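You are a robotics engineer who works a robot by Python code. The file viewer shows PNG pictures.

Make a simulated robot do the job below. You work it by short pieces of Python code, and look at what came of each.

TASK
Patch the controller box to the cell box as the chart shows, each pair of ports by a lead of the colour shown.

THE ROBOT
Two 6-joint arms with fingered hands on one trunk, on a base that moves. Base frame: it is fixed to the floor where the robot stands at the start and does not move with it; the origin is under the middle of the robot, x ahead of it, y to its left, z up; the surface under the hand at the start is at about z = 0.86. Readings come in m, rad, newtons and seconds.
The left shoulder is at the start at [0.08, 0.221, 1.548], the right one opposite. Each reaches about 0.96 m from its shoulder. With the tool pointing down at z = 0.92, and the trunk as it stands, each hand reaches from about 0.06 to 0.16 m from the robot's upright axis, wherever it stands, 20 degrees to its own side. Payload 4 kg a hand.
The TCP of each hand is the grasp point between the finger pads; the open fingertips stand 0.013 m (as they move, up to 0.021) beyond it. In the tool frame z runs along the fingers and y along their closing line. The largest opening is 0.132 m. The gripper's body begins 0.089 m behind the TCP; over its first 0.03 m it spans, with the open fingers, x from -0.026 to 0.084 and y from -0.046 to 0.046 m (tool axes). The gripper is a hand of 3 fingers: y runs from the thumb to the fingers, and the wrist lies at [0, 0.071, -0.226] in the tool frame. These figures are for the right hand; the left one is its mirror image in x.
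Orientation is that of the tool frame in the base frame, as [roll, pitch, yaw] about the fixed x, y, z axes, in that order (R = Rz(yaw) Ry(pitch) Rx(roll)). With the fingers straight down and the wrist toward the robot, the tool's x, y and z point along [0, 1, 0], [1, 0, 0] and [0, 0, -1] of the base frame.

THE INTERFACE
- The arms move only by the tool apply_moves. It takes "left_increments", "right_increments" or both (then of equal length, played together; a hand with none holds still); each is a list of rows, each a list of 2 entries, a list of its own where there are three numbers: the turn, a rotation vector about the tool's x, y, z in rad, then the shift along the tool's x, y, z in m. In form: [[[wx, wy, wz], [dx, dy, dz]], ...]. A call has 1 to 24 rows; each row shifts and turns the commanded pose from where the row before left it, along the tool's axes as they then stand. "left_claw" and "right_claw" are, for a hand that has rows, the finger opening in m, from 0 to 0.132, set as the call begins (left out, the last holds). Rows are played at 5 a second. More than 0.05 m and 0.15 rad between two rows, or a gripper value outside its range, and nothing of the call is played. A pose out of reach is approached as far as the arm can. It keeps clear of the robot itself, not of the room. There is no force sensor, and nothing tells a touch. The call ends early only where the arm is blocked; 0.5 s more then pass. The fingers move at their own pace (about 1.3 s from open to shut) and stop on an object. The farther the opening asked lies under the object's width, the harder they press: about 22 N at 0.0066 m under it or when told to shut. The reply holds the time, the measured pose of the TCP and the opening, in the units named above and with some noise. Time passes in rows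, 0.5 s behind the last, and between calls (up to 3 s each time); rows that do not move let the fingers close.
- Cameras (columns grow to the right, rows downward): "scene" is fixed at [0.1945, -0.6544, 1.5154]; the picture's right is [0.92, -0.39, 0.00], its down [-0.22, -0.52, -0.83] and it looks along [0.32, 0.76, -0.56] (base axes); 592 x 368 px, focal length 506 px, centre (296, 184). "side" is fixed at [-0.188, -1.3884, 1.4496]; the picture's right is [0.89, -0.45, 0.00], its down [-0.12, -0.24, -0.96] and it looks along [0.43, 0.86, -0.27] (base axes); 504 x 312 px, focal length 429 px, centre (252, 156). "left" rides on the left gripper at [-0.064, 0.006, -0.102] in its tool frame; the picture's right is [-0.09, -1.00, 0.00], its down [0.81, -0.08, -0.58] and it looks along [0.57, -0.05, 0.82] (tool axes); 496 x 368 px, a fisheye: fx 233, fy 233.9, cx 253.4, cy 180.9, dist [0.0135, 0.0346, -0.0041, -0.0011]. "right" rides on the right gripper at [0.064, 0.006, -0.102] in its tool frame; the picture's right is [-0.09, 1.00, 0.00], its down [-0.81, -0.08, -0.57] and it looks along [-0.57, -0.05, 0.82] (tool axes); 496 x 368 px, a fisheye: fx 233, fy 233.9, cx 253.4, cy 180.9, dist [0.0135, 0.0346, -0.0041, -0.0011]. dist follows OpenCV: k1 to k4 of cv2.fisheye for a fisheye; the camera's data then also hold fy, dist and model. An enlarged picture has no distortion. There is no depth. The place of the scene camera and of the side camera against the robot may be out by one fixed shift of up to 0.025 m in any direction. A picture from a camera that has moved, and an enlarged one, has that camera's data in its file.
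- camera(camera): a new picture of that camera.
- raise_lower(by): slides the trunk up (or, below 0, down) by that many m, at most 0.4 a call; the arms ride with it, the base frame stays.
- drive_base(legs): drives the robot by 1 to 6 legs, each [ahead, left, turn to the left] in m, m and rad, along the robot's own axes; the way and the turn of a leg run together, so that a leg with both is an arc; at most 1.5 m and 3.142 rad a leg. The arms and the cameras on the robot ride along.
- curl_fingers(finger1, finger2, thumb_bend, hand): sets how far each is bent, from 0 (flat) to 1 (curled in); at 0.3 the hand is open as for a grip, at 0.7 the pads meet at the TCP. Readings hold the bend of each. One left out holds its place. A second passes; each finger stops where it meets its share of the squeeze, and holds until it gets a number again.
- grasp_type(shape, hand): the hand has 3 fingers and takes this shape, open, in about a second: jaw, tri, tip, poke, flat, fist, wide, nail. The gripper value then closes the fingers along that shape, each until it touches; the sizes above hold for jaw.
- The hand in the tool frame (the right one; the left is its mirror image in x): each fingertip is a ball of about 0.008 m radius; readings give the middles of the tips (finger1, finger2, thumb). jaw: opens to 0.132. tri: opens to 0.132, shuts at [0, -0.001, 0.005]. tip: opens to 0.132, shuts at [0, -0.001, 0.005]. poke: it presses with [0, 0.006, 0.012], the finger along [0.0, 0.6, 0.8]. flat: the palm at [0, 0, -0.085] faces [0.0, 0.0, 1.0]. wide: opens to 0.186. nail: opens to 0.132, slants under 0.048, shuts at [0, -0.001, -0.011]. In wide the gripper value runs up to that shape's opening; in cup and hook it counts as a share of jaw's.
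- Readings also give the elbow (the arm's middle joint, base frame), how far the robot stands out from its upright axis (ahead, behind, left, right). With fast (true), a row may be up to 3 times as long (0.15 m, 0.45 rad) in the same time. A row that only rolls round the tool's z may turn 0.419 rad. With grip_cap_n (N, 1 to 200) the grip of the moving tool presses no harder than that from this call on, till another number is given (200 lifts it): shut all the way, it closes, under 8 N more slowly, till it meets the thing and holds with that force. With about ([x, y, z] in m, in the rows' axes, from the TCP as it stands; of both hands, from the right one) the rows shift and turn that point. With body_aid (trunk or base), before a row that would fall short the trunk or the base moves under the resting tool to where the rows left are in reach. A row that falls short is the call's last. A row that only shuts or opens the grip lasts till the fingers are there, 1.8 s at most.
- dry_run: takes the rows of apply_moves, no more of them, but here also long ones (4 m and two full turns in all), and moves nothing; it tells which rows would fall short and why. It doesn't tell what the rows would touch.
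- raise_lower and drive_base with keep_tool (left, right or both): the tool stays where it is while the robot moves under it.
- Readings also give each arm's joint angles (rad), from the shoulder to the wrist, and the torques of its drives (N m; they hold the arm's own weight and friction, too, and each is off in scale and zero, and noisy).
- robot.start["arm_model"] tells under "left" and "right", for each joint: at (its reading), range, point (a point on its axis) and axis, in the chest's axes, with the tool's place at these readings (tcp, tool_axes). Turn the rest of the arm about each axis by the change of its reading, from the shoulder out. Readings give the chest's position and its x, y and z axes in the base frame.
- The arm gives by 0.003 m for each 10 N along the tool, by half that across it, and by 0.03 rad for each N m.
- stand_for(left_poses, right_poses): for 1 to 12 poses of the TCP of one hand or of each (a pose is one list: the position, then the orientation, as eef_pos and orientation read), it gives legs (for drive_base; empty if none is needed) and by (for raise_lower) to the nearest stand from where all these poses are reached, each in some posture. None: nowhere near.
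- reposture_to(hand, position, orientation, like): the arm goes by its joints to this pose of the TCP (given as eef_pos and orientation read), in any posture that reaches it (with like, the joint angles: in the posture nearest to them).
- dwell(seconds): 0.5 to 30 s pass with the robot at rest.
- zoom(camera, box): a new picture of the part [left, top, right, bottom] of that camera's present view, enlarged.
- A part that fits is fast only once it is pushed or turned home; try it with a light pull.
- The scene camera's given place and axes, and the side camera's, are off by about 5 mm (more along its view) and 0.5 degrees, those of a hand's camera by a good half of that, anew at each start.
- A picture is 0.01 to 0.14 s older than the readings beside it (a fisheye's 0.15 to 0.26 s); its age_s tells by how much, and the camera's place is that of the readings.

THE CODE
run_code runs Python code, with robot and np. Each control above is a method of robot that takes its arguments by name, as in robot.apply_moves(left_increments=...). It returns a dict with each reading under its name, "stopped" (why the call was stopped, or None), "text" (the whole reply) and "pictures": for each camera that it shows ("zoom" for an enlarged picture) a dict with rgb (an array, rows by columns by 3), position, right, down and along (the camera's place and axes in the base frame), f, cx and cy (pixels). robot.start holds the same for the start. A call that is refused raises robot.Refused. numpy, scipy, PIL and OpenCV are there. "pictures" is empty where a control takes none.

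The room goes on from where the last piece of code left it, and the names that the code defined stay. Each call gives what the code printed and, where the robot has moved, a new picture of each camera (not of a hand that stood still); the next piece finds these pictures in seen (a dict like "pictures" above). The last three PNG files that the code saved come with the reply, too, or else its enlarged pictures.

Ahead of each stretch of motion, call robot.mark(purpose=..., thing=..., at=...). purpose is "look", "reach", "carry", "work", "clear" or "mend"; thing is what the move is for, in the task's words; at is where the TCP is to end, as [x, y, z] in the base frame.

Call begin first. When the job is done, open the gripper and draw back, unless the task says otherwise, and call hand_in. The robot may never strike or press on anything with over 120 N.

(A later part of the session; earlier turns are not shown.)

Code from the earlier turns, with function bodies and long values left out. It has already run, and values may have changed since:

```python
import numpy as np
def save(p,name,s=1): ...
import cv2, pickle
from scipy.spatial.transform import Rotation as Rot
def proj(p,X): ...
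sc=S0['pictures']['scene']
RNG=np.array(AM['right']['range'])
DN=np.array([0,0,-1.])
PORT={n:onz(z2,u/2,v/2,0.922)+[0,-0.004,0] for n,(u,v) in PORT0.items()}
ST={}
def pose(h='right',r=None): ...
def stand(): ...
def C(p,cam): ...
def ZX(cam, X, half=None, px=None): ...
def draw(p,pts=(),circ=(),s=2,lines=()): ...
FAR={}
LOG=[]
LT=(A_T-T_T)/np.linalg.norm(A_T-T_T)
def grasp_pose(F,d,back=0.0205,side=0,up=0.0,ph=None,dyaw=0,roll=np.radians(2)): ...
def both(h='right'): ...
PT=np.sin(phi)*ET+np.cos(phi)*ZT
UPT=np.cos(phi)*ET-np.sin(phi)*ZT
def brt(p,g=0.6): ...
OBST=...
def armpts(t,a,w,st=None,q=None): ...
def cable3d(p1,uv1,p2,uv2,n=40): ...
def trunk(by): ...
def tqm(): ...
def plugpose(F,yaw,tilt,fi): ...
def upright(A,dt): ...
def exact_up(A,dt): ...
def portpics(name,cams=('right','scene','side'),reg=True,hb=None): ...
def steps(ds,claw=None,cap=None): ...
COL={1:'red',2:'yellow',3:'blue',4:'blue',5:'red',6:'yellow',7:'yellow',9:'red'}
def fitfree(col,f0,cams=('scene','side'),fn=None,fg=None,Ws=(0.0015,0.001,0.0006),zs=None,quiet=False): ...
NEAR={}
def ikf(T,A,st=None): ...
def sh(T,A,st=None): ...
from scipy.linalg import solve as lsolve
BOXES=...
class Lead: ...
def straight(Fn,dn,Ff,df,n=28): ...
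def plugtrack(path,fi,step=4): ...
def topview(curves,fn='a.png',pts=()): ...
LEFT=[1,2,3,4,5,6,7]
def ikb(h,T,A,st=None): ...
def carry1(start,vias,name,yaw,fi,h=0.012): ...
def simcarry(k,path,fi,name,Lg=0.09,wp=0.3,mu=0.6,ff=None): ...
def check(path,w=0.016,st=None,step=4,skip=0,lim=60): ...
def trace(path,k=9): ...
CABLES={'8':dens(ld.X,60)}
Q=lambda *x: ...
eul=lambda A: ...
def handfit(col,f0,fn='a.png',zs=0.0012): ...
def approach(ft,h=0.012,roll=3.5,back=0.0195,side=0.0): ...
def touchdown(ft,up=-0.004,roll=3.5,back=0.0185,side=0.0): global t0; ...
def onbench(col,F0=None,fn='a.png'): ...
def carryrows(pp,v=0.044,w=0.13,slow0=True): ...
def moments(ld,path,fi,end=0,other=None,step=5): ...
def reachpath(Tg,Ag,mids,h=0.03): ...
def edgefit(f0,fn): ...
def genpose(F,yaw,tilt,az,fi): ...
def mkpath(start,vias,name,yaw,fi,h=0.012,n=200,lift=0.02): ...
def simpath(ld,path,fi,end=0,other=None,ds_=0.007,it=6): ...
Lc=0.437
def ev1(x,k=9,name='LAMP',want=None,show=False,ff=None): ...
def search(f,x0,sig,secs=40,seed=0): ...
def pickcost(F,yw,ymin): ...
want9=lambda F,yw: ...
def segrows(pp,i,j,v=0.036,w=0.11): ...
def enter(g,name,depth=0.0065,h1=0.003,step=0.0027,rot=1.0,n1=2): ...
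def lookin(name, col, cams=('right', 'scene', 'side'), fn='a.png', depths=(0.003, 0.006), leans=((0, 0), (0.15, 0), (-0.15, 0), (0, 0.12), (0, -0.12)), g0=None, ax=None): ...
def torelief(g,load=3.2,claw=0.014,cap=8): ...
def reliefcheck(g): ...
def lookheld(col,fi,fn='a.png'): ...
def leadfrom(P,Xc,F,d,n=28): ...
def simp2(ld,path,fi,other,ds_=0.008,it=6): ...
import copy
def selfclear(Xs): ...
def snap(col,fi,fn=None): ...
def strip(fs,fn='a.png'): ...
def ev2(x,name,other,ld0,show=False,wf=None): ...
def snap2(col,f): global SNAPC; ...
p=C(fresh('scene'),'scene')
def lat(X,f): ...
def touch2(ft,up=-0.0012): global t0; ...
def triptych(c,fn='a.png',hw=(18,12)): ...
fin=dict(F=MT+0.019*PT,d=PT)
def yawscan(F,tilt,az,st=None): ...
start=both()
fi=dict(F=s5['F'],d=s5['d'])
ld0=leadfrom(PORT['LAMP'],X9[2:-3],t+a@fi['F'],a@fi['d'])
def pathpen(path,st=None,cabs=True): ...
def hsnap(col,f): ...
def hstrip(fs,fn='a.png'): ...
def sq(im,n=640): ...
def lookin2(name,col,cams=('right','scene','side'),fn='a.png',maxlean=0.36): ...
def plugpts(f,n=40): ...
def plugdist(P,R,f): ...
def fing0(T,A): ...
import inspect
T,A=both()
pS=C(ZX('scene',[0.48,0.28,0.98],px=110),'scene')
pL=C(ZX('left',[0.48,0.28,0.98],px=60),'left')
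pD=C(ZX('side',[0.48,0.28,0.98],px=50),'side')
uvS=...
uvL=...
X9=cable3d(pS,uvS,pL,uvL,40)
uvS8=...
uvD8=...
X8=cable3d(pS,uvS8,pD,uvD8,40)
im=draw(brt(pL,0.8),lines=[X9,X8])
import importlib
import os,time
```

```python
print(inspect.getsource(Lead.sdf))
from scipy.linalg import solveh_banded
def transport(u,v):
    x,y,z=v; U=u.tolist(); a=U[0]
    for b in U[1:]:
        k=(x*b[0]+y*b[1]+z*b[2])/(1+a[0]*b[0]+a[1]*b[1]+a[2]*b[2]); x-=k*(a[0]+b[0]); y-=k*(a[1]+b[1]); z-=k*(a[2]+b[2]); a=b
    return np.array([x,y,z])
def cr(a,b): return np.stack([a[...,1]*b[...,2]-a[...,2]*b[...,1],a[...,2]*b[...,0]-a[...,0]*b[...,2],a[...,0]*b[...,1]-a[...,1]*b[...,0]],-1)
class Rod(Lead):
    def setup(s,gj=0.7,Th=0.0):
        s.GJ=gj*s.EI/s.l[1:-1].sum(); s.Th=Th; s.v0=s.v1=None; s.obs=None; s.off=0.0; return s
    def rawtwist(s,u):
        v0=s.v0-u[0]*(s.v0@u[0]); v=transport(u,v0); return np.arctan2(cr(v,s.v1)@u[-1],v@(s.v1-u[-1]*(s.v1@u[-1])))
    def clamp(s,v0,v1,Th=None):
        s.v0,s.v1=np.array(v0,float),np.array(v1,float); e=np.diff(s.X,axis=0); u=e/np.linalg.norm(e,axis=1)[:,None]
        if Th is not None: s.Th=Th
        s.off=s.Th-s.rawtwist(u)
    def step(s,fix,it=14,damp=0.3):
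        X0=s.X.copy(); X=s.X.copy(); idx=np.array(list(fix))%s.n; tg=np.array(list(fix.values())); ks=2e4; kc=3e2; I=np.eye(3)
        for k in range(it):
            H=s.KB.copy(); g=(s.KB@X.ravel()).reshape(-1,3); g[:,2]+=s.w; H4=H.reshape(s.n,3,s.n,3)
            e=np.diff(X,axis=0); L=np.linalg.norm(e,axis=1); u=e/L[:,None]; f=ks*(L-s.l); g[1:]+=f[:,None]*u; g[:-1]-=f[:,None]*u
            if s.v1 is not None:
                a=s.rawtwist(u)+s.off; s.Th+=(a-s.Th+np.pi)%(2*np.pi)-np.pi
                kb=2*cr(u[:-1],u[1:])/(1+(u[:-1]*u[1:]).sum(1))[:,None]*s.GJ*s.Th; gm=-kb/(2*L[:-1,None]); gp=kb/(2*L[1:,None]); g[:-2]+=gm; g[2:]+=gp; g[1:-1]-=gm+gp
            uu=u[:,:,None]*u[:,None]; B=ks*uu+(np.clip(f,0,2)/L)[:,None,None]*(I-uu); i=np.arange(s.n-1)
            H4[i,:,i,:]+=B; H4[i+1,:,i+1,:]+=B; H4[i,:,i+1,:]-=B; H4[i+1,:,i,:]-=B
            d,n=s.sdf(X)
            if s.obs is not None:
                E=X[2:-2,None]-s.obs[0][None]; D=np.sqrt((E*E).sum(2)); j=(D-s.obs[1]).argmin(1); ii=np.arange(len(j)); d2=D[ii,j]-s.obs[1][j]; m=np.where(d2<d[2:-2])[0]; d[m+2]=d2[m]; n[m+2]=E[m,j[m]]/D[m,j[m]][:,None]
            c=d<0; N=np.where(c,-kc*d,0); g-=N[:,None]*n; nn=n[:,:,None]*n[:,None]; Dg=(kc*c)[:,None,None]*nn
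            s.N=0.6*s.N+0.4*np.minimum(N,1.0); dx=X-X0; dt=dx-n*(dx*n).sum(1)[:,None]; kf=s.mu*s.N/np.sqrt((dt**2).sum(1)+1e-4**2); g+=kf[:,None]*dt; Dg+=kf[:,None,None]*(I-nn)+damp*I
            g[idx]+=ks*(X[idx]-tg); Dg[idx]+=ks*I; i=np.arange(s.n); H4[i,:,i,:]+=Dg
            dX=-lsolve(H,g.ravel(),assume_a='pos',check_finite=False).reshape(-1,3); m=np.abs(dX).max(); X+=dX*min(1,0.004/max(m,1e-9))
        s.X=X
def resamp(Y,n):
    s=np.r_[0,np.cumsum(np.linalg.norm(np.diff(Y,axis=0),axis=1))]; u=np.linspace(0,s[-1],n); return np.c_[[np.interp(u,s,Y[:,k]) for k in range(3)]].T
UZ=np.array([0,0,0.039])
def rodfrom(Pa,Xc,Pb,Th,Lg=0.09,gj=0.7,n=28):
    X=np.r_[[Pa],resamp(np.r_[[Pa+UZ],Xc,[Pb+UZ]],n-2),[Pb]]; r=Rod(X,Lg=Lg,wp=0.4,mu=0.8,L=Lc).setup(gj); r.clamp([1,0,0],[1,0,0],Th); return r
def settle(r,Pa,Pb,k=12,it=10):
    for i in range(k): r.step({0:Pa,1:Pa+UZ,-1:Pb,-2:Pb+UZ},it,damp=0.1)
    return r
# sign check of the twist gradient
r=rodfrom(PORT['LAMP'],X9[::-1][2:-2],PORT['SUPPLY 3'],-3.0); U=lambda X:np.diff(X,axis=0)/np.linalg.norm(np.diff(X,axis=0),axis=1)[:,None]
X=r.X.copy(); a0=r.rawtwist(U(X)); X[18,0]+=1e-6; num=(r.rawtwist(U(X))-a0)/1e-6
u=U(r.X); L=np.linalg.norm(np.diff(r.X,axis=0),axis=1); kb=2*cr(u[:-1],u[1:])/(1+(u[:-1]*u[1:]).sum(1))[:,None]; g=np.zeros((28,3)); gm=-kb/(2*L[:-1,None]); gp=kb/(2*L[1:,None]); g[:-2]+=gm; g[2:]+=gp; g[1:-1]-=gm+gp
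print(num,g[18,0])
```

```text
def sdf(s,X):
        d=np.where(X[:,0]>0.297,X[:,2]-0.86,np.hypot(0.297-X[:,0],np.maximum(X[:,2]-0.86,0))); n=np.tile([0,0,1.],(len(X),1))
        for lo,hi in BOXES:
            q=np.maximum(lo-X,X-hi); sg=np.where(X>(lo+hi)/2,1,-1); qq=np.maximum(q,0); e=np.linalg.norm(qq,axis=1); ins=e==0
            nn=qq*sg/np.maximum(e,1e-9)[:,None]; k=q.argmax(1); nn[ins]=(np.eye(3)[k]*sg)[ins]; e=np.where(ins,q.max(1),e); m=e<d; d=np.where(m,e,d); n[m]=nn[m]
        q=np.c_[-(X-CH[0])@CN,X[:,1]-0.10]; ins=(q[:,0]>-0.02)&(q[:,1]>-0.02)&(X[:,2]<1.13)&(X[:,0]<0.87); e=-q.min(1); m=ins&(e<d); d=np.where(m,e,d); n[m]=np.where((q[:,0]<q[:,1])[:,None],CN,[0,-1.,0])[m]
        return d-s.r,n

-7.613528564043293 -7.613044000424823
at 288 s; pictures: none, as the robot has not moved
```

```python
from scipy.spatial import cKDTree
def cdist(X,Y): return cKDTree(resamp(Y,300)).query(X)[0]
def rayerr(X,obs):
    o=[]
    for p,uv in obs:
        pr=resamp(np.c_[proj(p,resamp(X,200)),np.zeros(200)],600)[:,:2]; d=cKDTree(pr).query(uv)[0]; o.append(d*np.linalg.norm(np.array(p['position'])-X.mean(0))/p['f'])
    return np.concatenate(o)
uvL8=np.array([(398,738),(330,800),(260,880),(200,980),(168,1080),(175,1180),(225,1250),(290,1292),(720,1328),(850,1322),(980,1308),(1100,1310),(1128,1285)])/3.0
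O8=[(pS,uvS8),(pD,uvD8),(pL,uvL8)]; O9=[(pS,uvS),(pL,uvL)]
def lkrod(Pa,Xc,Pb,Th,Lg,gj):
    r=rodfrom(Pa,Xc,Pb,np.radians(Th),Lg,gj); return settle(r,Pa,Pb,10,10)
t1=time.time()
for Lg in (0.08,0.10):
  for gj in (0.7,):
    for Th in (-300,-200,-100,0,100,200,300):
        a=lkrod(PORT['LAMP'],X9[::-1][2:-2],PORT['SUPPLY 3'],Th,Lg,gj); b=lkrod(PORT['HOME'],X8[::-1][3:-3],PORT['IN 3'],Th,Lg,gj)
        print(Lg,gj,Th,'red %.1f Th %.0f'%(np.sqrt((rayerr(a.X,O9)**2).mean())*1e3,np.degrees(a.Th)),'blue %.1f Th %.0f'%(np.sqrt((rayerr(b.X,O8)**2).mean())*1e3,np.degrees(b.Th)))
print(time.time()-t1)
```

```text
0.08 0.7 -300 red 33.3 Th -28 blue 44.1 Th -119
0.08 0.7 -200 red 30.7 Th 15 blue 38.8 Th -59
0.08 0.7 -100 red 17.7 Th -0 blue 31.5 Th -14
0.08 0.7 0 red 6.4 Th 28 blue 27.1 Th 35
0.08 0.7 100 red 4.6 Th 107 blue 26.1 Th 74
0.08 0.7 200 red 4.9 Th 196 blue 25.4 Th 139
0.08 0.7 300 red 5.8 Th 283 blue 26.0 Th 197
0.1 0.7 -300 red 35.2 Th -57 blue 24.8 Th -197
0.1 0.7 -200 red 35.0 Th 34 blue 28.1 Th -118
0.1 0.7 -100 red 33.0 Th 121 blue 30.1 Th -27
0.1 0.7 0 red 29.8 Th 194 blue 28.5 Th 67
0.1 0.7 100 red 22.0 Th 221 blue 21.1 Th 155
0.1 0.7 200 red 8.8 Th 186 blue 8.2 Th 223
0.1 0.7 300 red 11.9 Th 241 blue 15.1 Th 234
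1.091041088104248
at 288 s; pictures: none, as the robot has not moved
```

```python
from scipy.optimize import minimize
def fe(x,show=False):
    Lg,gj,T9,T8=x
    a=rodfrom(PORT['LAMP'],X9[::-1][2:-2],PORT['SUPPLY 3'],np.radians(T9*100),Lg/10,gj); settle(a,PORT['LAMP'],PORT['SUPPLY 3'],20,10)
    b=rodfrom(PORT['HOME'],X8[::-1][3:-3],PORT['IN 3'],np.radians(T8*100),Lg/10,gj); settle(b,PORT['HOME'],PORT['IN 3'],20,10)
    ea,eb=np.sqrt((rayerr(a.X,O9)**2).mean())*1e3,np.sqrt((rayerr(b.X,O8)**2).mean())*1e3
    if show: print(np.round(x,2),'red %.1f Th %.0f'%(ea,np.degrees(a.Th)),'blue %.1f Th %.0f'%(eb,np.degrees(b.Th))); return a,b
    return ea+eb
best=None
for x0 in ([0.95,0.7,1.8,2.1],[1.0,0.4,2.0,2.6]):
    o=minimize(fe,x0,method='Nelder-Mead',options=dict(maxfev=90,initial_simplex=np.r_[[x0],x0+np.diag([0.06,0.15,0.4,0.4])])); a,b=fe(o.x,True)
    if best is None or o.fun<best.fun: best=o
a,b=fe(best.x,True)
i1=draw(brt(pL,0.8),lines=[a.X,b.X]); i2=draw(brt(pD,0.8),lines=[a.X,b.X]); save(cv2.resize(i1,(700,700),interpolation=cv2.INTER_AREA),'a.png'); save(cv2.resize(i2,(900,int(900*i2.shape[0]/i2.shape[1])),interpolation=cv2.INTER_AREA),'b.png')
```

```text
[1.04 1.3  1.21 1.47] red 8.8 Th 107 blue 6.9 Th 149
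[1.04 0.74 2.11 2.59] red 8.9 Th 186 blue 6.9 Th 258
[1.04 1.3  1.21 1.47] red 8.8 Th 107 blue 6.9 Th 149
at 288 s; pictures: a.png, b.png
```

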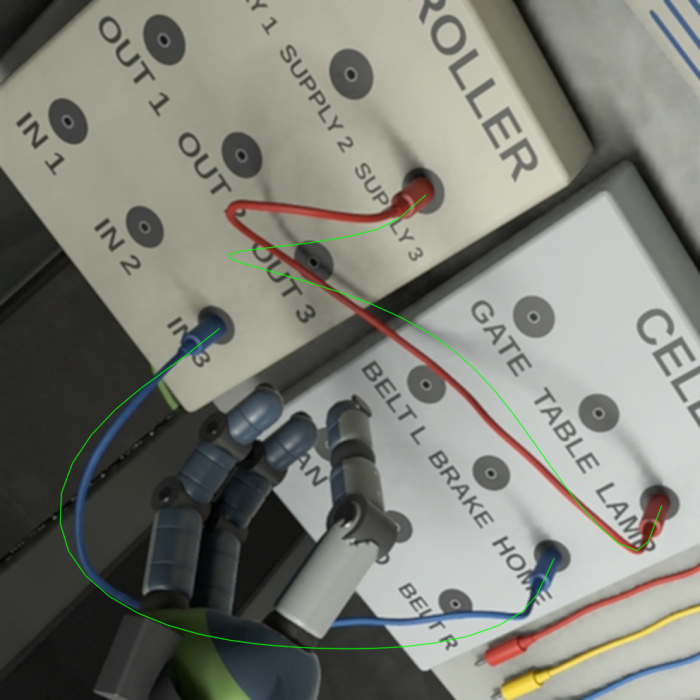

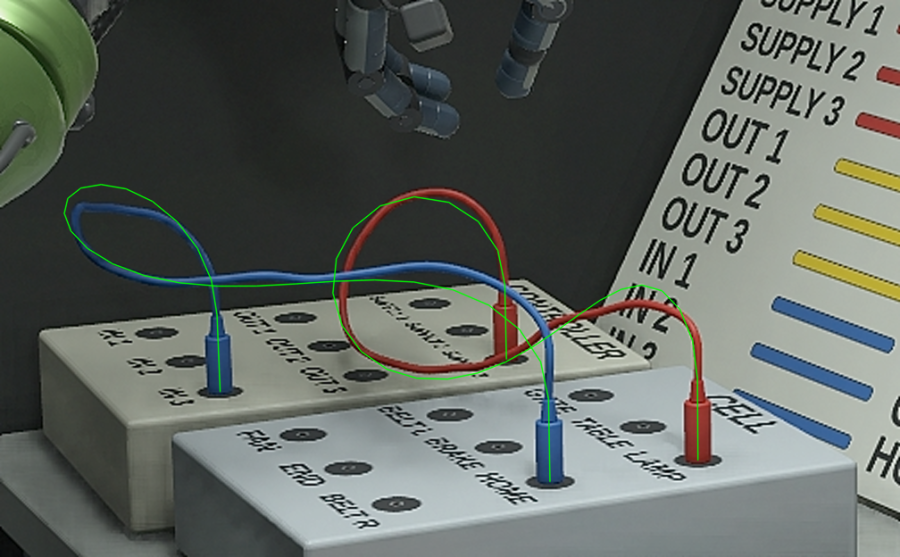

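```python
def archtw(r,Pa,Pb):
    q=copy.deepcopy(r); q.GJ*=1e-3; q.w=-q.w*3; settle(q,Pa,Pb,25,10); return np.degrees(q.Th),q
a,b=fe([1.0,0.74,2.11,2.5],True)
ta,qa=archtw(a,PORT['LAMP'],PORT['SUPPLY 3']); tb,qb=archtw(b,PORT['HOME'],PORT['IN 3']); print('arch twist red',ta,'blue',tb, qa.X[:,2].max(), np.ptp(qa.X[:,0]))
def arch(Pa,Pb,Th,Lg=0.1,gj=0.74,side=0.0,k=40):
    u=np.linspace(0,np.pi,20)[1:-1]; e=Pb-Pa; n=np.cross(e/np.linalg.norm(e),[0,0,1]); Xc=Pa+UZ+np.outer((1-np.cos(u))/2,e)+np.outer(np.sin(u),np.array([0,0,0.14])+side*n)
    r=rodfrom(Pa,Xc,Pb,0,Lg,gj); w=r.w.copy(); r.w=-w; settle(r,Pa,Pb,3); r.w=w; r.clamp(r.v0,r.v1,np.radians(Th)); return settle(r,Pa,Pb,k)
def portclear(X,skip=()):
    Y=resamp(X[1:-1],200); o={}
    for k,P in PORT.items():
        if k in skip: continue
        d=np.linalg.norm((Y-P)[:,:2],axis=1); j=d.argmin()
        if d[j]<0.022: o[k]=(round(d[j]*1e3),round((Y[j,2]-P[2])*1e3))
    return o
for Th in (0,100,200,250,300,350,400,450):
    r=arch(PORT['LAMP'],PORT['SUPPLY 3'],Th); print(Th,'res %.0f'%np.degrees(r.Th),'x',r.X[:,0].min().round(3),r.X[:,0].max().round(3),'z',r.X[3:-3,2].min().round(3),r.X[:,2].max().round(3),portclear(r.X,('LAMP','SUPPLY 3')))
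```

```text
[1.   0.74 2.11 2.5 ] red 8.7 Th 187 blue 11.1 Th 228
arch twist red 448.1185834547335 blue 321.9137909070113 1.1299406622031867 0.011134102054306205
0 res -0 x 0.532 0.543 z 0.994 1.123 {'GATE': (7, 201), 'TABLE': (4, 194)}
100 res 97 x 0.532 0.543 z 0.994 1.123 {'GATE': (6, 201), 'TABLE': (7, 194)}
200 res 168 x 0.416 0.543 z 0.992 1.052 {'BRAKE': (17, 115), 'FAN': (21, 129), 'OUT 3': (9, 126)}
250 res 195 x 0.409 0.543 z 0.991 1.037 {'BRAKE': (9, 98), 'FAN': (17, 103), 'OUT 3': (1, 115)}
300 res 210 x 0.532 0.665 z 0.99 1.024 {}
350 res 200 x 0.532 0.654 z 0.957 1.013 {}
400 res 176 x 0.532 0.634 z 0.928 1.004 {'GATE': (9, 61)}
450 res 195 x 0.531 0.625 z 0.922 1.002 {'GATE': (3, 58)}
at 288 s; pictures: none, as the robot has not moved
```

```python
CABLES['8']=resamp(b.X[1:-1],60)*0.5+0.5*resamp(np.r_[[PORT['HOME']+UZ],X8[::-1][2:-4],[PORT['IN 3']+UZ]],60)
CABLES['9']=resamp(np.r_[[PORT['LAMP']+UZ],X9[::-1][1:-1],[PORT['SUPPLY 3']+UZ]],60)
PAIRS=[('BELT L','OUT 1'),('BELT R','OUT 2'),('TABLE','OUT 3'),('BRAKE','SUPPLY 1'),('FAN','SUPPLY 2'),('END','IN 1'),('GATE','IN 2')]
for c,k in PAIRS:
    Pa,Pb=PORT[c],PORT[k]; al=np.degrees(np.arctan2(*(Pb-Pa)[[1,0]])); print(c,k,'alpha %.0f span %.3f'%(al,np.linalg.norm(Pb-Pa)))
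    for lab,Th in (('N dir',20+360-160+55+2*(al-90)),('F dir',20+360-52+55+2*(al-90)),('F via',20-(35-75+360)+2*(al-90))):
        for sd in (-0.1,0.1):
            r=arch(Pa,Pb,Th,side=sd,k=30); X=r.X; j=X[3:-3,2].argmin()+3
            print('  ',lab,'%.0f'%Th,'x %.2f..%.2f'%(X[:,0].min(),X[:,0].max()),'zmin %.3f zmax %.3f'%(X[j,2],X[:,2].max()),{a:v for a,v in portclear(X,(c,k,'LAMP','HOME','IN 3','SUPPLY 3')).items()})
```

```text
BELT L OUT 1 alpha 91 span 0.203
   N dir 277 x 0.34..0.47 zmin 0.991 zmax 1.030 {'IN 1': (7, 109)}
   N dir 277 x 0.46..0.59 zmin 0.991 zmax 1.030 {'GATE': (11, 109), 'SUPPLY 2': (4, 90)}
   F dir 385 x 0.37..0.47 zmin 0.936 zmax 1.006 {'OUT 3': (15, 62), 'IN 2': (5, 17)}
   F dir 385 x 0.46..0.57 zmin 0.936 zmax 1.006 {'OUT 2': (19, 72)}
   F via -298 x 0.34..0.47 zmin 0.991 zmax 1.025 {'FAN': (18, 104), 'IN 2': (17, 84)}
   F via -298 x 0.46..0.59 zmin 0.991 zmax 1.025 {'SUPPLY 1': (22, 104)}
BELT R OUT 2 alpha 76 span 0.271
   N dir 247 x 0.34..0.46 zmin 0.992 zmax 1.048 {'IN 2': (18, 122)}
   N dir 247 x 0.39..0.52 zmin 0.992 zmax 1.048 {}
   F dir 355 x 0.34..0.46 zmin 0.979 zmax 1.016 {'END': (6, 83), 'IN 2': (1, 94)}
   F dir 355 x 0.39..0.51 zmin 0.979 zmax 1.016 {'OUT 3': (9, 83)}
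   F via -328 x 0.31..0.46 zmin 0.991 zmax 1.022 {}
   F via -328 x 0.39..0.55 zmin 0.991 zmax 1.022 {'GATE': (19, 77), 'BRAKE': (12, 86)}
TABLE OUT 3 alpha 121 span 0.167
   N dir 336 x 0.35..0.54 zmin 0.954 zmax 1.014 {'FAN': (5, 36)}
   N dir 336 x 0.46..0.65 zmin 0.954 zmax 1.014 {}
   F dir 444 x 0.39..0.54 zmin 0.922 zmax 1.005 {'IN 2': (20, 55)}
   F dir 444 x 0.46..0.61 zmin 0.922 zmax 1.005 {}
   F via -239 x 0.40..0.54 zmin 0.991 zmax 1.035 {'FAN': (17, 95), 'END': (6, 95)}
   F via -239 x 0.46..0.60 zmin 0.991 zmax 1.035 {'SUPPLY 2': (8, 114)}
BRAKE SUPPLY 1 alpha 75 span 0.268
   N dir 245 x 0.42..0.54 zmin 0.992 zmax 1.048 {'OUT 1': (16, 122)}
   N dir 245 x 0.47..0.59 zmin 0.992 zmax 1.048 {'TABLE': (12, 123)}
   F dir 353 x 0.42..0.54 zmin 0.979 zmax 1.016 {'BELT L': (6, 83), 'OUT 1': (4, 94)}
   F dir 353 x 0.47..0.59 zmin 0.979 zmax 1.016 {'TABLE': (7, 94), 'SUPPLY 2': (9, 83)}
   F via -330 x 0.38..0.54 zmin 0.991 zmax 1.022 {'FAN': (9, 95), 'OUT 2': (16, 84)}
   F via -330 x 0.47..0.62 zmin 0.991 zmax 1.022 {'GATE': (11, 84)}
FAN SUPPLY 2 alpha 45 span 0.197
   N dir 185 x 0.37..0.53 zmin 0.992 zmax 1.055 {'OUT 1': (10, 132), 'IN 2': (5, 127)}
   N dir 185 x 0.39..0.56 zmin 0.992 zmax 1.055 {'GATE': (8, 126), 'BRAKE': (6, 132)}
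   F dir 293 x 0.39..0.53 zmin 0.991 zmax 1.025 {'OUT 1': (14, 99), 'IN 2': (7, 76)}
   F dir 293 x 0.39..0.54 zmin 0.991 zmax 1.025 {'GATE': (6, 77), 'BRAKE': (18, 98)}
   F via -390 x 0.31..0.53 zmin 0.932 zmax 1.005 {'OUT 3': (12, 53)}
   F via -390 x 0.39..0.62 zmin 0.932 zmax 1.005 {}
END IN 1 alpha 91 span 0.267
   N dir 277 x 0.29..0.39 zmin 0.992 zmax 1.037 {}
   N dir 277 x 0.39..0.50 zmin 0.992 zmax 1.037 {'BELT L': (19, 116), 'OUT 2': (16, 103), 'OUT 3': (22, 104)}
   F dir 385 x 0.29..0.39 zmin 0.959 zmax 1.009 {'FAN': (11, 78)}
   F dir 385 x 0.39..0.49 zmin 0.959 zmax 1.009 {'BRAKE': (11, 86), 'OUT 3': (13, 44), 'IN 2': (15, 78)}
   F via -298 x 0.29..0.39 zmin 0.992 zmax 1.031 {}
   F via -298 x 0.39..0.50 zmin 0.992 zmax 1.031 {'OUT 1': (13, 109)}
GATE IN 2 alpha 137 span 0.214
   N dir 368 x 0.31..0.54 zmin 0.950 zmax 1.010 {}
   N dir 368 x 0.39..0.62 zmin 0.950 zmax 1.010 {}
   F dir 476 x 0.32..0.54 zmin 0.922 zmax 1.000 {'OUT 3': (14, 34)}
   F dir 476 x 0.39..0.61 zmin 0.922 zmax 1.000 {'OUT 3': (1, 47)}
   F via -207 x 0.37..0.54 zmin 0.992 zmax 1.051 {'BRAKE': (9, 130), 'FAN': (9, 123)}
   F via -207 x 0.39..0.56 zmin 0.992 zmax 1.051 {'SUPPLY 2': (13, 122), 'OUT 1': (5, 130)}
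at 288 s; pictures: none, as the robot has not moved
```

```python
def rodsim(r,path,fi,other,ds_=0.008,it=6,hand=False):
    out=[]; Xs=[]; Fp=None; ks=2e4
    up=UPT-fi['d']*(UPT@fi['d']); up/=np.linalg.norm(up)
    for t,a in path:
        F=t+a@fi['F']; d=a@fi['d']; v=a@up
        if Fp is None:
            Fp,dp,vp=F,d,v
            if r.v1 is None: r.clamp([1,0,0],v,r.Th)
        n=max(1,int(np.ceil(max(np.linalg.norm(F-Fp),0.04*np.linalg.norm(d-dp),0.03*np.linalg.norm(v-vp))/ds_)))
        for u in np.arange(1,n+1)/n:
            f=Fp+u*(F-Fp); e=dp+u*(d-dp); e/=np.linalg.norm(e); w=vp+u*(v-vp); r.v1=w/np.linalg.norm(w); r.step({-1:f,-2:f-0.039*e,0:other,1:other+UZ},it if u<1 else it+4,damp=0.15)
        X=r.X[::-1]; f0=ks*(X[0]-F); f1=ks*(X[1]-F+0.039*d); c=F-0.019*d; M=np.cross(X[0]-c,f0)+np.cross(X[1]-c,f1)
        P,R,N=armpts(t,a,0.01); Y=X[3:-2]; Y=np.r_[Y,(Y[1:]+Y[:-1])/2]; cl=(np.linalg.norm(P[:,None]-Y[None],axis=2).min(1)-R).min()
        out.append([M@a@LT*1e3,M@a@UPT*1e3,cl*1e3,np.degrees(r.Th)]); Xs.append(r.X.copy()); Fp,dp,vp=F,d,v
    return np.array(out),Xs
print(ld0.X[::3].round(3),start[0],fi['F'],fi['d'])
vi=np.array([(0.41,-0.07,0.88,42,59,22),(0.43,0.03,1.03,32,26,19),(0.50,0.14,1.05,33,11,-46)])
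pp=mkpath(start,vi,'SUPPLY 3',47,fi,n=24,lift=0.008)
r=Rod(ld0.X,Lg=0.1,wp=0.4,mu=0.8,L=Lc).setup(0.74)
m,Xs=rodsim(r,pp+[plugpose(PORT['SUPPLY 3'],47,0,fi)],fi,PORT['LAMP']); print(m.T.round(0)); print(archtw(r,PORT['LAMP'],PORT['SUPPLY 3'])[0])
topview([(X,(int(255*i/24),0,int(255-255*i/24))) for i,X in enumerate(Xs) if i%3==0])
```

```text
[[ 0.543  0.132  0.92 ]
 [ 0.56   0.131  0.989]
 [ 0.61   0.124  0.991]
 [ 0.651  0.112  0.961]
 [ 0.675  0.09   0.921]
 [ 0.678  0.054  0.884]
 [ 0.653  0.014  0.863]
 [ 0.609 -0.013  0.864]
 [ 0.559 -0.022  0.875]
 [ 0.485 -0.02   0.877]] [ 0.5044 -0.0219  0.8882] [-0.0002  0.0034  0.0224] [0.4235 0.3203 0.8474]
[[  12.   13.   14.   15.   16.   16.   16.   17.   18.   19.   19.   18.   15.   13.   11.    9.    3.   -4.   -4.   -2.   -2.   -3.   -4.   -2.   -0.]
 [   3.    1.   -1.   -3.   -4.   -6.   -8.  -10.  -12.  -14.  -16.  -18.  -18.  -16.  -11.   -0.   12.   15.   16.   17.   18.   17.   16.   15.   15.]
 [  28.   30.   29.   29.   28.   28.   27.   26.   26.   25.   25.   24.   23.   23.   25.   30.   33.   33.   19.   30.   28.   21.   15.   10.   11.]
 [   6.    2.   -3.   -8.  -14.  -21.  -30.  -37.  -42.  -48.  -64.  -92. -128. -159. -170. -149.  -79.  -14.   25.   54.   89.  124.  152.  175.  193.]]
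247.26407055596425
at 288 s; pictures: a.png
```

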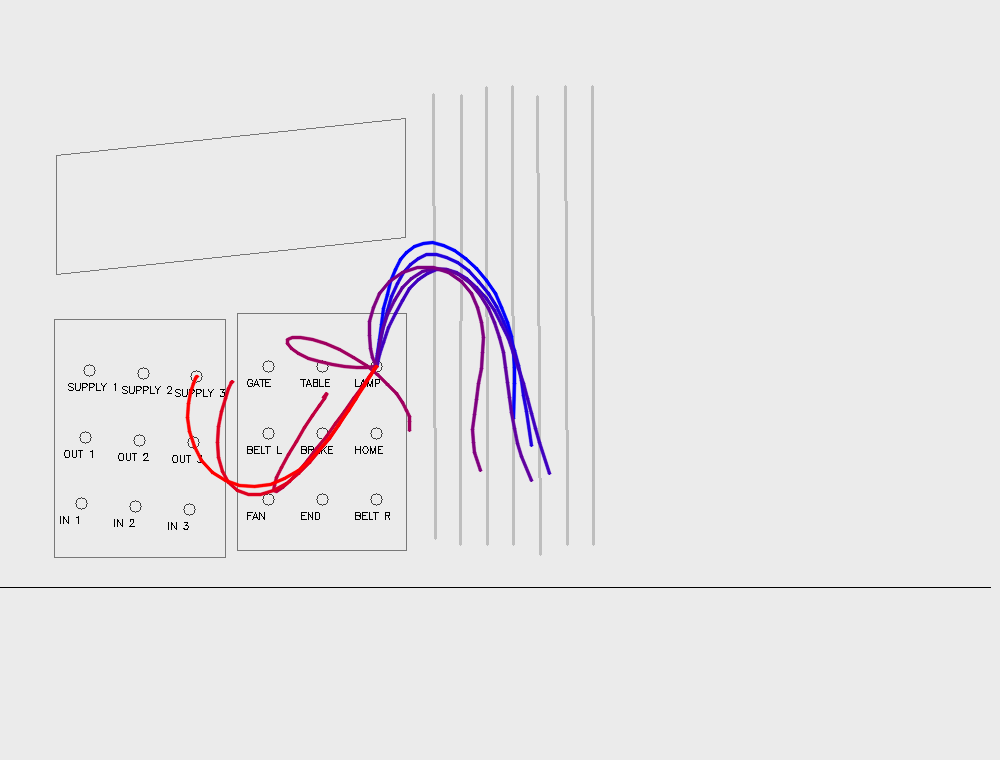

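```python
def yawtilt(A,d=PT):
    dw=A@d; up=A@(UPT-d*(UPT@d)); tilt=np.degrees(np.arccos(-dw[2])); R=Rot.from_rotvec(np.cross(dw,DN)/max(np.linalg.norm(np.cross(dw,DN)),1e-9)*np.radians(tilt)); u=R.apply(up)
    return np.degrees(np.arctan2(-u[1],-u[0])),tilt,np.degrees(np.arctan2(-dw[1],-dw[0]))
last=None
for i,r in enumerate(LOG):
    if 'right_eef_pos' not in r: continue
    t,a=pose('right',r)
    if last is None or np.linalg.norm(t-last)>0.04:
        print(i,round(r['time']),t.round(3),np.round(yawtilt(a)).astype(int),round(r['right_gripper_width']*1e3),round(r['right_joint angles'][5],1)); last=t
```

```text
0 14 [ 0.843 -0.161  0.892] [-179   82 -179] 16 -1.3
6 21 [ 0.832 -0.162  0.938] [-178   82 -179] 16 -1.4
9 30 [ 0.842 -0.159  0.892] [176  82 178] 16 -1.3
14 41 [ 0.6   -0.06   0.966] [ -50   62 -123] 12 -1.8
15 53 [ 0.248 -0.168  0.856] [-19  34   7] 30 -1.5
19 60 [ 0.39  -0.421  1.054] [-70  17   7] 9 -1.8
20 64 [0.468 0.122 0.971] [  10   16 -106] 9 -1.2
33 86 [ 0.6   -0.048  1.054] [ -57   39 -170] 31 -1.7
34 91 [ 0.637 -0.159  0.979] [101  90 104] 16 -0.9
35 92 [ 0.638 -0.159  0.899] [101  90 104] 16 -0.9
39 100 [0.524 0.196 1.104] [147  33 161] 12 -1.8
40 103 [0.393 0.341 0.975] [ 160   11 -107] 12 -1.5
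51 121 [0.419 0.337 1.016] [174  33 -71] 27 -1.8
52 122 [0.42  0.337 1.091] [174  33 -71] 27 -1.8
53 126 [0.739 0.079 1.152] [  85   58 -166] 12 -0.6
54 130 [ 0.362 -0.242  0.936] [ 1 90  5] 12 1.9
55 132 [ 0.361 -0.239  0.888] [ 0 90  4] 12 1.8
59 141 [0.539 0.123 0.971] [ 22   3 -30] 5 1.2
60 145 [ 0.302 -0.275  0.907] [ 0 90  4] 11 1.8
64 151 [ 0.429 -0.132  0.942] [-2 48 -4] 17 1.8
65 153 [ 0.31  -0.277  0.898] [-1 88  2] 11 1.7
74 168 [ 0.428 -0.122  0.934] [ 7 55  8] 9 1.8
75 172 [0.539 0.124 0.97 ] [ 33   7 112] 9 1.1
83 189 [ 0.783 -0.164  0.972] [119  89 122] 13 0.5
84 190 [ 0.783 -0.165  0.912] [119  89 122] 13 0.5
89 202 [0.53  0.319 0.969] [47  2 58] 7 1.2
90 206 [ 0.764 -0.131  0.935] [108  83 110] 12 0.8
92 208 [ 0.77  -0.125  0.888] [107  84 110] 12 0.7
102 224 [ 0.659 -0.132  0.926] [61 50 75] 7 1.2
103 227 [ 0.496 -0.026  1.019] [37 22 44] 6 1.6
104 230 [ 0.508 -0.046  0.889] [ 6 80  7] 13 1.9
108 237 [ 0.504 -0.049  0.937] [37 55 38] 19 1.8
112 248 [ 0.508 -0.053  0.89 ] [ 2 81  4] 12 2.0
119 260 [ 0.428 -0.069  0.903] [45 51 29] 13 1.8
120 262 [ 0.425 -0.038  0.951] [42 39 30] 13 1.8
121 263 [ 0.427 -0.     1.008] [37 27 33] 13 1.8
122 266 [0.485 0.116 1.067] [ 33   3 -95] 13 1.5
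123 270 [0.522 0.323 0.965] [ 48  11 176] 13 1.1
134 286 [0.498 0.287 0.992] [  47   12 -151] 20 1.1
135 288 [0.499 0.287 1.073] [  47   12 -151] 20 1.1
at 288 s; pictures: none, as the robot has not moved
```

```python
for k in (7,6,5):
    NEAR[k]=fitfree(COL[k],NEAR[k],('scene','side'),fn='a.png' if k==7 else None)
for k in (7,6,5):
    FAR[k]=fitfree(COL[k],FAR[k],('scene','side'),fn='b.png' if k==7 else None)
p=C(ZX('left',[0.6,-0.02,0.86],px=85),'left'); save(brt(p,0.8),'c.png',1.5)
print(LEFT)
phi=np.radians(27)
for ph in (25,28,31):
  for dy in (-6,0,6):
    o=[]
    for sd in (0,1.5,3,4.5):
        T,A=grasp_pose(NEAR[7]['F'],NEAR[7]['d'],back=0.0195,side=sd*1e-3,up=0,ph=np.radians(ph),dyaw=np.radians(dy),roll=np.radians(1.5)); P,R=fing0(T,A)
        o.append((round(plugdist(P,R,NEAR[6]).min()*1e3,1),round(plugdist(P,R,NEAR[7]).min()*1e3,1)))
    print(ph,dy,o,sh(T,A))
```

```text
Traceback (most recent call last):
  File "code249", line 2, in <module>
    NEAR[k]=fitfree(COL[k],NEAR[k],('scene','side'),fn='a.png' if k==7 else None)
            ~~~~~~~^^^^^^^^^^^^^^^^^^^^^^^^^^^^^^^^^^^^^^^^^^^^^^^^^^^^^^^^^^^^^^
  File "code110", line 5, in fitfree
    c=f0['F']-0.012*f0['d']; pics=[C(ZX(k,c,px=(50 if k=='right' else None)),k) for k in cams]
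                                     ~~^^^^^^^^^^^^^^^^^^^^^^^^^^^^^^^^^^^^^
  File "code20", line 4, in ZX
    p=RAW(cam); uv=proj(p,X).mean(0) if cam in('scene','side') else proj(C(p,cam),X).mean(0)
                   ~~~~^^^^^
  File "code3", line 9, in proj
    X=np.atleast_2d(np.array(X,float)); c=(X-p['position'])@camR(p).T
                                             ~^^^^^^^^^^^^
TypeError: 'float' object is not subscriptable
at 288 s; pictures: 1280_zoom.png
```

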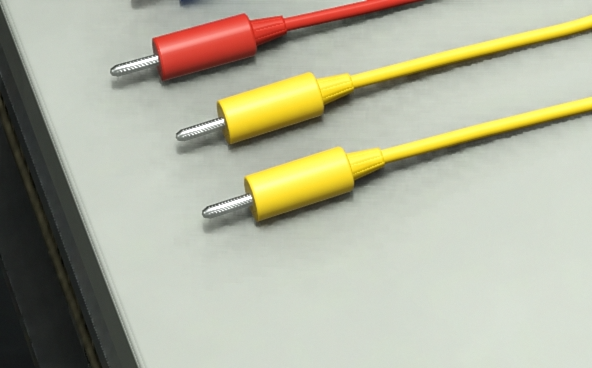

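```python
import dis,types
use={}
def gl(co):
    s={i.argval for i in dis.get_instructions(co) if i.opname=='LOAD_GLOBAL'}
    for c in co.co_consts:
        if isinstance(c,types.CodeType): s|=gl(c)
    return s
for n_,f_ in list(globals().items()):
    if isinstance(f_,types.FunctionType) and f_.__globals__ is globals():
        for g_ in gl(f_.__code__):
            if g_ in globals() and not isinstance(globals()[g_],(types.ModuleType,type)) and (len(g_)<=3 or not callable(globals()[g_])): use.setdefault(g_,[]).append(n_)
print({k:(type(globals()[k]).__name__,v[:3]) for k,v in use.items() if len(k)<=4})
```

```text
{'ray': ('function', ['onz', 'tri', 'onx']), 'AM': ('dict', ['fk']), 'JI': ('list', ['ik1', 'show', 'info']), 'fk': ('function', ['ik1', 'wrench']), 'UA': ('ndarray', ['fkc']), 'A0': ('ndarray', ['fkc', 'ikc']), 'FA': ('ndarray', ['fkc']), 'SG': ('dict', ['fkc', 'ikc', 'LE']), 'WT': ('ndarray', ['fkc', 'ikc', 'caps']), 'Ry': ('function', ['fkc', 'ikc', 'nestR']), 'Rz': ('function', ['fkc', 'ikc', 'sols']), 'LF': ('float64', ['ikc']), 'LU': ('float64', ['ikc']), 'aF': ('float64', ['ikc']), 'aU': ('float64', ['ikc']), 'RNG': ('ndarray', ['margin', 'check']), 'PSI': ('float64', ['LE']), 'ET': ('ndarray', ['toolR']), 'ZT': ('ndarray', ['toolR']), 'DN': ('ndarray', ['pickR', 'insR', 'ins_pose']), 'ikc': ('function', ['sols']), 'fkc': ('function', ['show', 'fkb', 'body_ok']), 'ST': ('dict', ['upd', 'pose', 'stand']), 'BR': ('int', ['ikb', 'pathpen']), 'fkb': ('function', ['jpath', 'info', 'arm_ok']), 'ikb': ('function', ['info', 'arm_ok', 'pathq']), 'CAMT': ('dict', ['handcam', 'toolcam', 'cpose']), 'onz': ('function', ['disc', 'findplug']), 'OBS': ('list', ['BA', 'addports']), 'BOX': ('ndarray', ['BA']), 'TOBS': ('list', ['BA']), 'CAL': ('dict', ['BA', 'C', 'look']),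 'adj': ('function', ['BA', 'C', 'register']), 'RAW': ('function', ['ZX', 'visible', 'gapview']), 'Z': ('function', ['ZX', 'handzoom', 'look']), 'C': ('function', ['ZX', 'addports', 'tcam']), 'sc': ('dict', ['RAW']), 'sd': ('float', ['RAW']), 'PORT': ('dict', ['addports', 'discs', 'register']), 'PL': ('dict', ['fitplug', 'ins_pose', 'align_move']), 'phi': ('float64', ['grasp_pose', 'ins_pose']), 'MT': ('ndarray', ['grasp_pose', 'rel', 'hit']), 'upd': ('function', ['play', 'stay', 'curl']), 'LOG': ('list', ['play', 'stay', 'curl']), 'now': ('function', ['err', 'both', 'descend']), 'LT': ('ndarray', ['rel', 'inhand', 'flatfit']), 'UPT': ('ndarray', ['rel', 'hit', 'inhand']), 'PT': ('ndarray', ['rel', 'handzoom', 'flatfit']), 'pbt': ('dict', ['hit']), 'up': ('float', ['hit']), 'rel': ('function', ['curl', 'inhand', 'flatfit']), 'rt': ('dict', ['handzoom']), 'tq': ('function', ['flatfit', 'look', 'tqm']), 'ZX': ('function', ['look', 'findplug', 'fitfree']), 'XH': ('list', ['look']), 'brt': ('function', ['gapview', 'sheet', 'strip']), 'CHT': ('cKDTree', ['check', 'pathpen']), 'OBST': ('dict', ['check', 'pathpen']), 'run': ('function', ['descend', 'align', 'insert']), 'RB': ('float', ['silh2']), 'LB': ('float', ['silh2']), 'Z0': ('list', ['handmove']), 'ikf': ('function', ['sh', 'pickcost']), 'CH': ('ndarray', ['topview']), 'LEFT': ('list', ['topview']), 'FAR': ('dict', ['topview', 'simcarry', 'ev1']), 'NEAR': ('dict', ['topview', 'simcarry']), 't0': ('ndarray', ['touchdown', 'touch2']), 'fi': ('dict', ['pathpen', 'ev1', 'ev2']), 'Lc': ('float', ['ev1', 'leadfrom', 'rodfrom']), 'PK': ('dict', ['touch2']), 'fin': ('dict', ['yawscan']), 'UZ': ('ndarray', ['rodfrom', 'settle', 'arch']), 'O9': ('list', ['fe']), 'X9': ('ndarray', ['fe']), 'X8': ('ndarray', ['fe']), 'O8': ('list', ['fe']),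 'gl': ('function', ['gl'])}
at 288 s; pictures: none, as the robot has not moved
```

```python
RAWPIC={'scene':sc,'side':robot.camera(camera='side')['pictures']['side']}
def RAW(cam): return RAWPIC.get(cam) or robot.camera(camera=cam)['pictures'][cam]
for k in (7,6,5):
    NEAR[k]=fitfree(COL[k],NEAR[k],('scene','side'),fn='a.png' if k==7 else None)
for k in (7,6,5):
    FAR[k]=fitfree(COL[k],FAR[k],('scene','side'))
p=C(ZX('left',[0.6,-0.02,0.86],px=85),'left'); save(brt(p,0.8),'c.png',1.5)
print(LEFT)
phi=np.radians(27)
for ph in (25,28,31):
  for dy in (-6,0,6):
    o=[]
    for s_ in (0,1.5,3,4.5):
        T,A=grasp_pose(NEAR[7]['F'],NEAR[7]['d'],back=0.0195,side=s_*1e-3,up=0,ph=np.radians(ph),dyaw=np.radians(dy),roll=np.radians(1.5)); P,R=fing0(T,A)
        o.append((round(plugdist(P,R,NEAR[6]).min()*1e3,1),round(plugdist(P,R,NEAR[7]).min()*1e3,1)))
    print(ph,dy,np.array(o).tolist(),sh(T,A))
```

```text
('scene', 'side') F [ 0.3431 -0.1099  0.8665] yaw 179.8 dz -0.004 [(42, 59), (35, 48)]
('scene', 'side') F [ 0.3446 -0.0808  0.8668] yaw -179.5 dz 0.002 [(34, 58), (33, 48)]
('scene', 'side') F [ 0.3349 -0.0504  0.8667] yaw 177.6 dz -0.007 [(36, 60), (26, 57)]
('scene', 'side') F [ 0.8538 -0.1107  0.8662] yaw 0.1 dz -0.007 [(50, 60), (54, 57)]
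('scene', 'side') F [ 0.855  -0.0798  0.8664] yaw 4.4 dz -0.005 [(50, 60), (53, 53)]
('scene', 'side') F [ 0.8436 -0.0485  0.8664] yaw 2.3 dz -0.008 [(53, 60), (48, 60)]
[1, 2, 3, 4, 5, 6, 7]
25 -6 [[-3.0, 0.7], [-1.9, 0.9], [-0.8, -0.6], [0.3, -2.0]] [0.7213 2.5379 1.9186 0.8821] m0.09 b0.29
25 0 [[-3.5, 0.8], [-2.5, 1.0], [-1.5, -0.5], [-0.4, -1.9]] [0.7539 2.4937 1.8969 0.8248] m0.11 b0.28
25 6 [[-3.9, 0.7], [-2.9, 0.9], [-1.9, -0.5], [-0.9, -2.0]] [0.793  2.4513 1.8742 0.7671] m0.13 b0.27
28 -6 [[-2.9, 0.7], [-1.8, 0.9], [-0.6, -0.6], [0.5, -2.0]] [0.8415 2.5326 1.9304 0.8749] m0.08 b0.27
28 0 [[-3.3, 0.8], [-2.3, 1.0], [-1.2, -0.5], [-0.2, -1.9]] [0.8685 2.4912 1.9047 0.8173] m0.10 b0.26
28 6 [[-3.6, 0.7], [-2.6, 0.9], [-1.6, -0.5], [-0.6, -2.0]] [0.9014 2.4518 1.878  0.7598] m0.13 b0.26
31 -6 [[-2.8, 0.7], [-1.6, 0.9], [-0.5, -0.6], [0.6, -2.0]] [0.9434 2.5294 1.9336 0.8739] m0.07 b0.25
31 0 [[-3.2, 0.8], [-2.1, 1.0], [-1.0, -0.5], [0.0, -1.9]] [0.967  2.4906 1.9052 0.8157] m0.10 b0.25
31 6 [[-3.4, 0.7], [-2.4, 0.9], [-1.4, -0.5], [-0.4, -2.0]] [0.996  2.454  1.8756 0.7579] m0.13 b0.24
at 288 s; pictures: a.png, c.png
```

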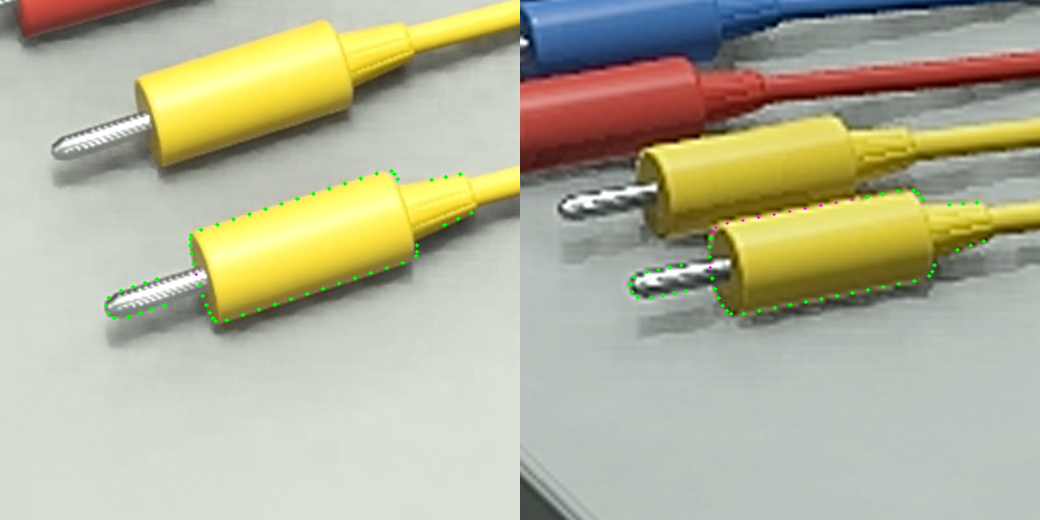

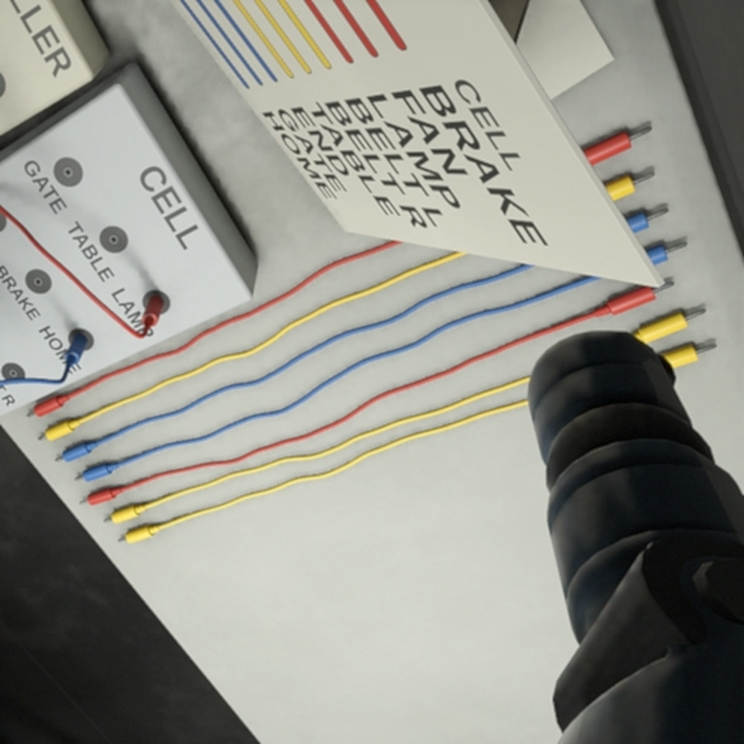

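```python
print(fin, RNG.round(2))
print(' '*42+''.join('|' if y%90==0 else ' ' for y in range(-100,261,10)))
for F,tilt,az in [((0.70,-0.19,0.866),90,112),((0.62,-0.2,0.866),90,100),((0.5,-0.15,0.93),70,80),((0.38,-0.03,1.05),70,50),((0.32,0.1,1.12),70,20),((0.32,0.1,1.12),40,20),((0.31,0.22,1.13),70,-10),((0.31,0.22,1.13),40,-10),((0.36,0.32,1.1),50,-35),((0.36,0.32,1.1),25,-35),((0.42,0.34,1.05),15,-50),(tuple(PORT['OUT 3'].round(2)),0,0)]:
    o=yawscan(F,tilt,az); print('%-24s %3d %4d   F '%(np.array(F),tilt,az)+' '*4,o[1]); print(' '*36+'N'+' '*4,o[-1])
```

```text
{'F': array([0.0016, 0.0022, 0.0218]), 'd': array([0.3996, 0.1426, 0.9055])} [[-1.87  1.87]
 [-1.15  2.16]
 [ 0.    0.  ]
 [ 0.03  2.57]
 [-2.86  2.86]
 [-2.01  2.01]
 [-3.    3.  ]]
                                           |        |        |        |        
[ 0.7   -0.19   0.866]    90  112   F      .................######..............
                                    N     .................###++#..............
[ 0.62  -0.2    0.866]    90  100   F      ..............+########..............
                                    N     ..............+####.+##..............
[ 0.5  -0.15  0.93]       70   80   F      .......+#############+...............
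                                    N     .......+########..#########..........
[ 0.38 -0.03  1.05]       70   50   F      ............+++......................
                                    N     ............+++......................
[0.32 0.1  1.12]          70   20   F      .....................................
                                    N     .....................................
[0.32 0.1  1.12]          40   20   F      .....................................
                                    N     .....................................
[0.31 0.22 1.13]          70  -10   F      ..................+#######++.........
                                    N     ..................+#####...+.........
[0.31 0.22 1.13]          40  -10   F      .................+########+..........
                                    N     .................+#####...+..........
[0.36 0.32 1.1 ]          50  -35   F      ................############+........
                                    N     .............+#######+.+####+........
[0.36 0.32 1.1 ]          25  -35   F      .............++....#########+........
                                    N     .............+#######+..####+........
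[0.42 0.34 1.05]          15  -50   F      ...........+####...+#########+.......
                                    N     ...........+########+.+######+.......
[0.46 0.34 0.92]           0    0   F      .........########+..#########........
                                    N     .........###########.+#######........
at 288 s; pictures: none, as the robot has not moved
```

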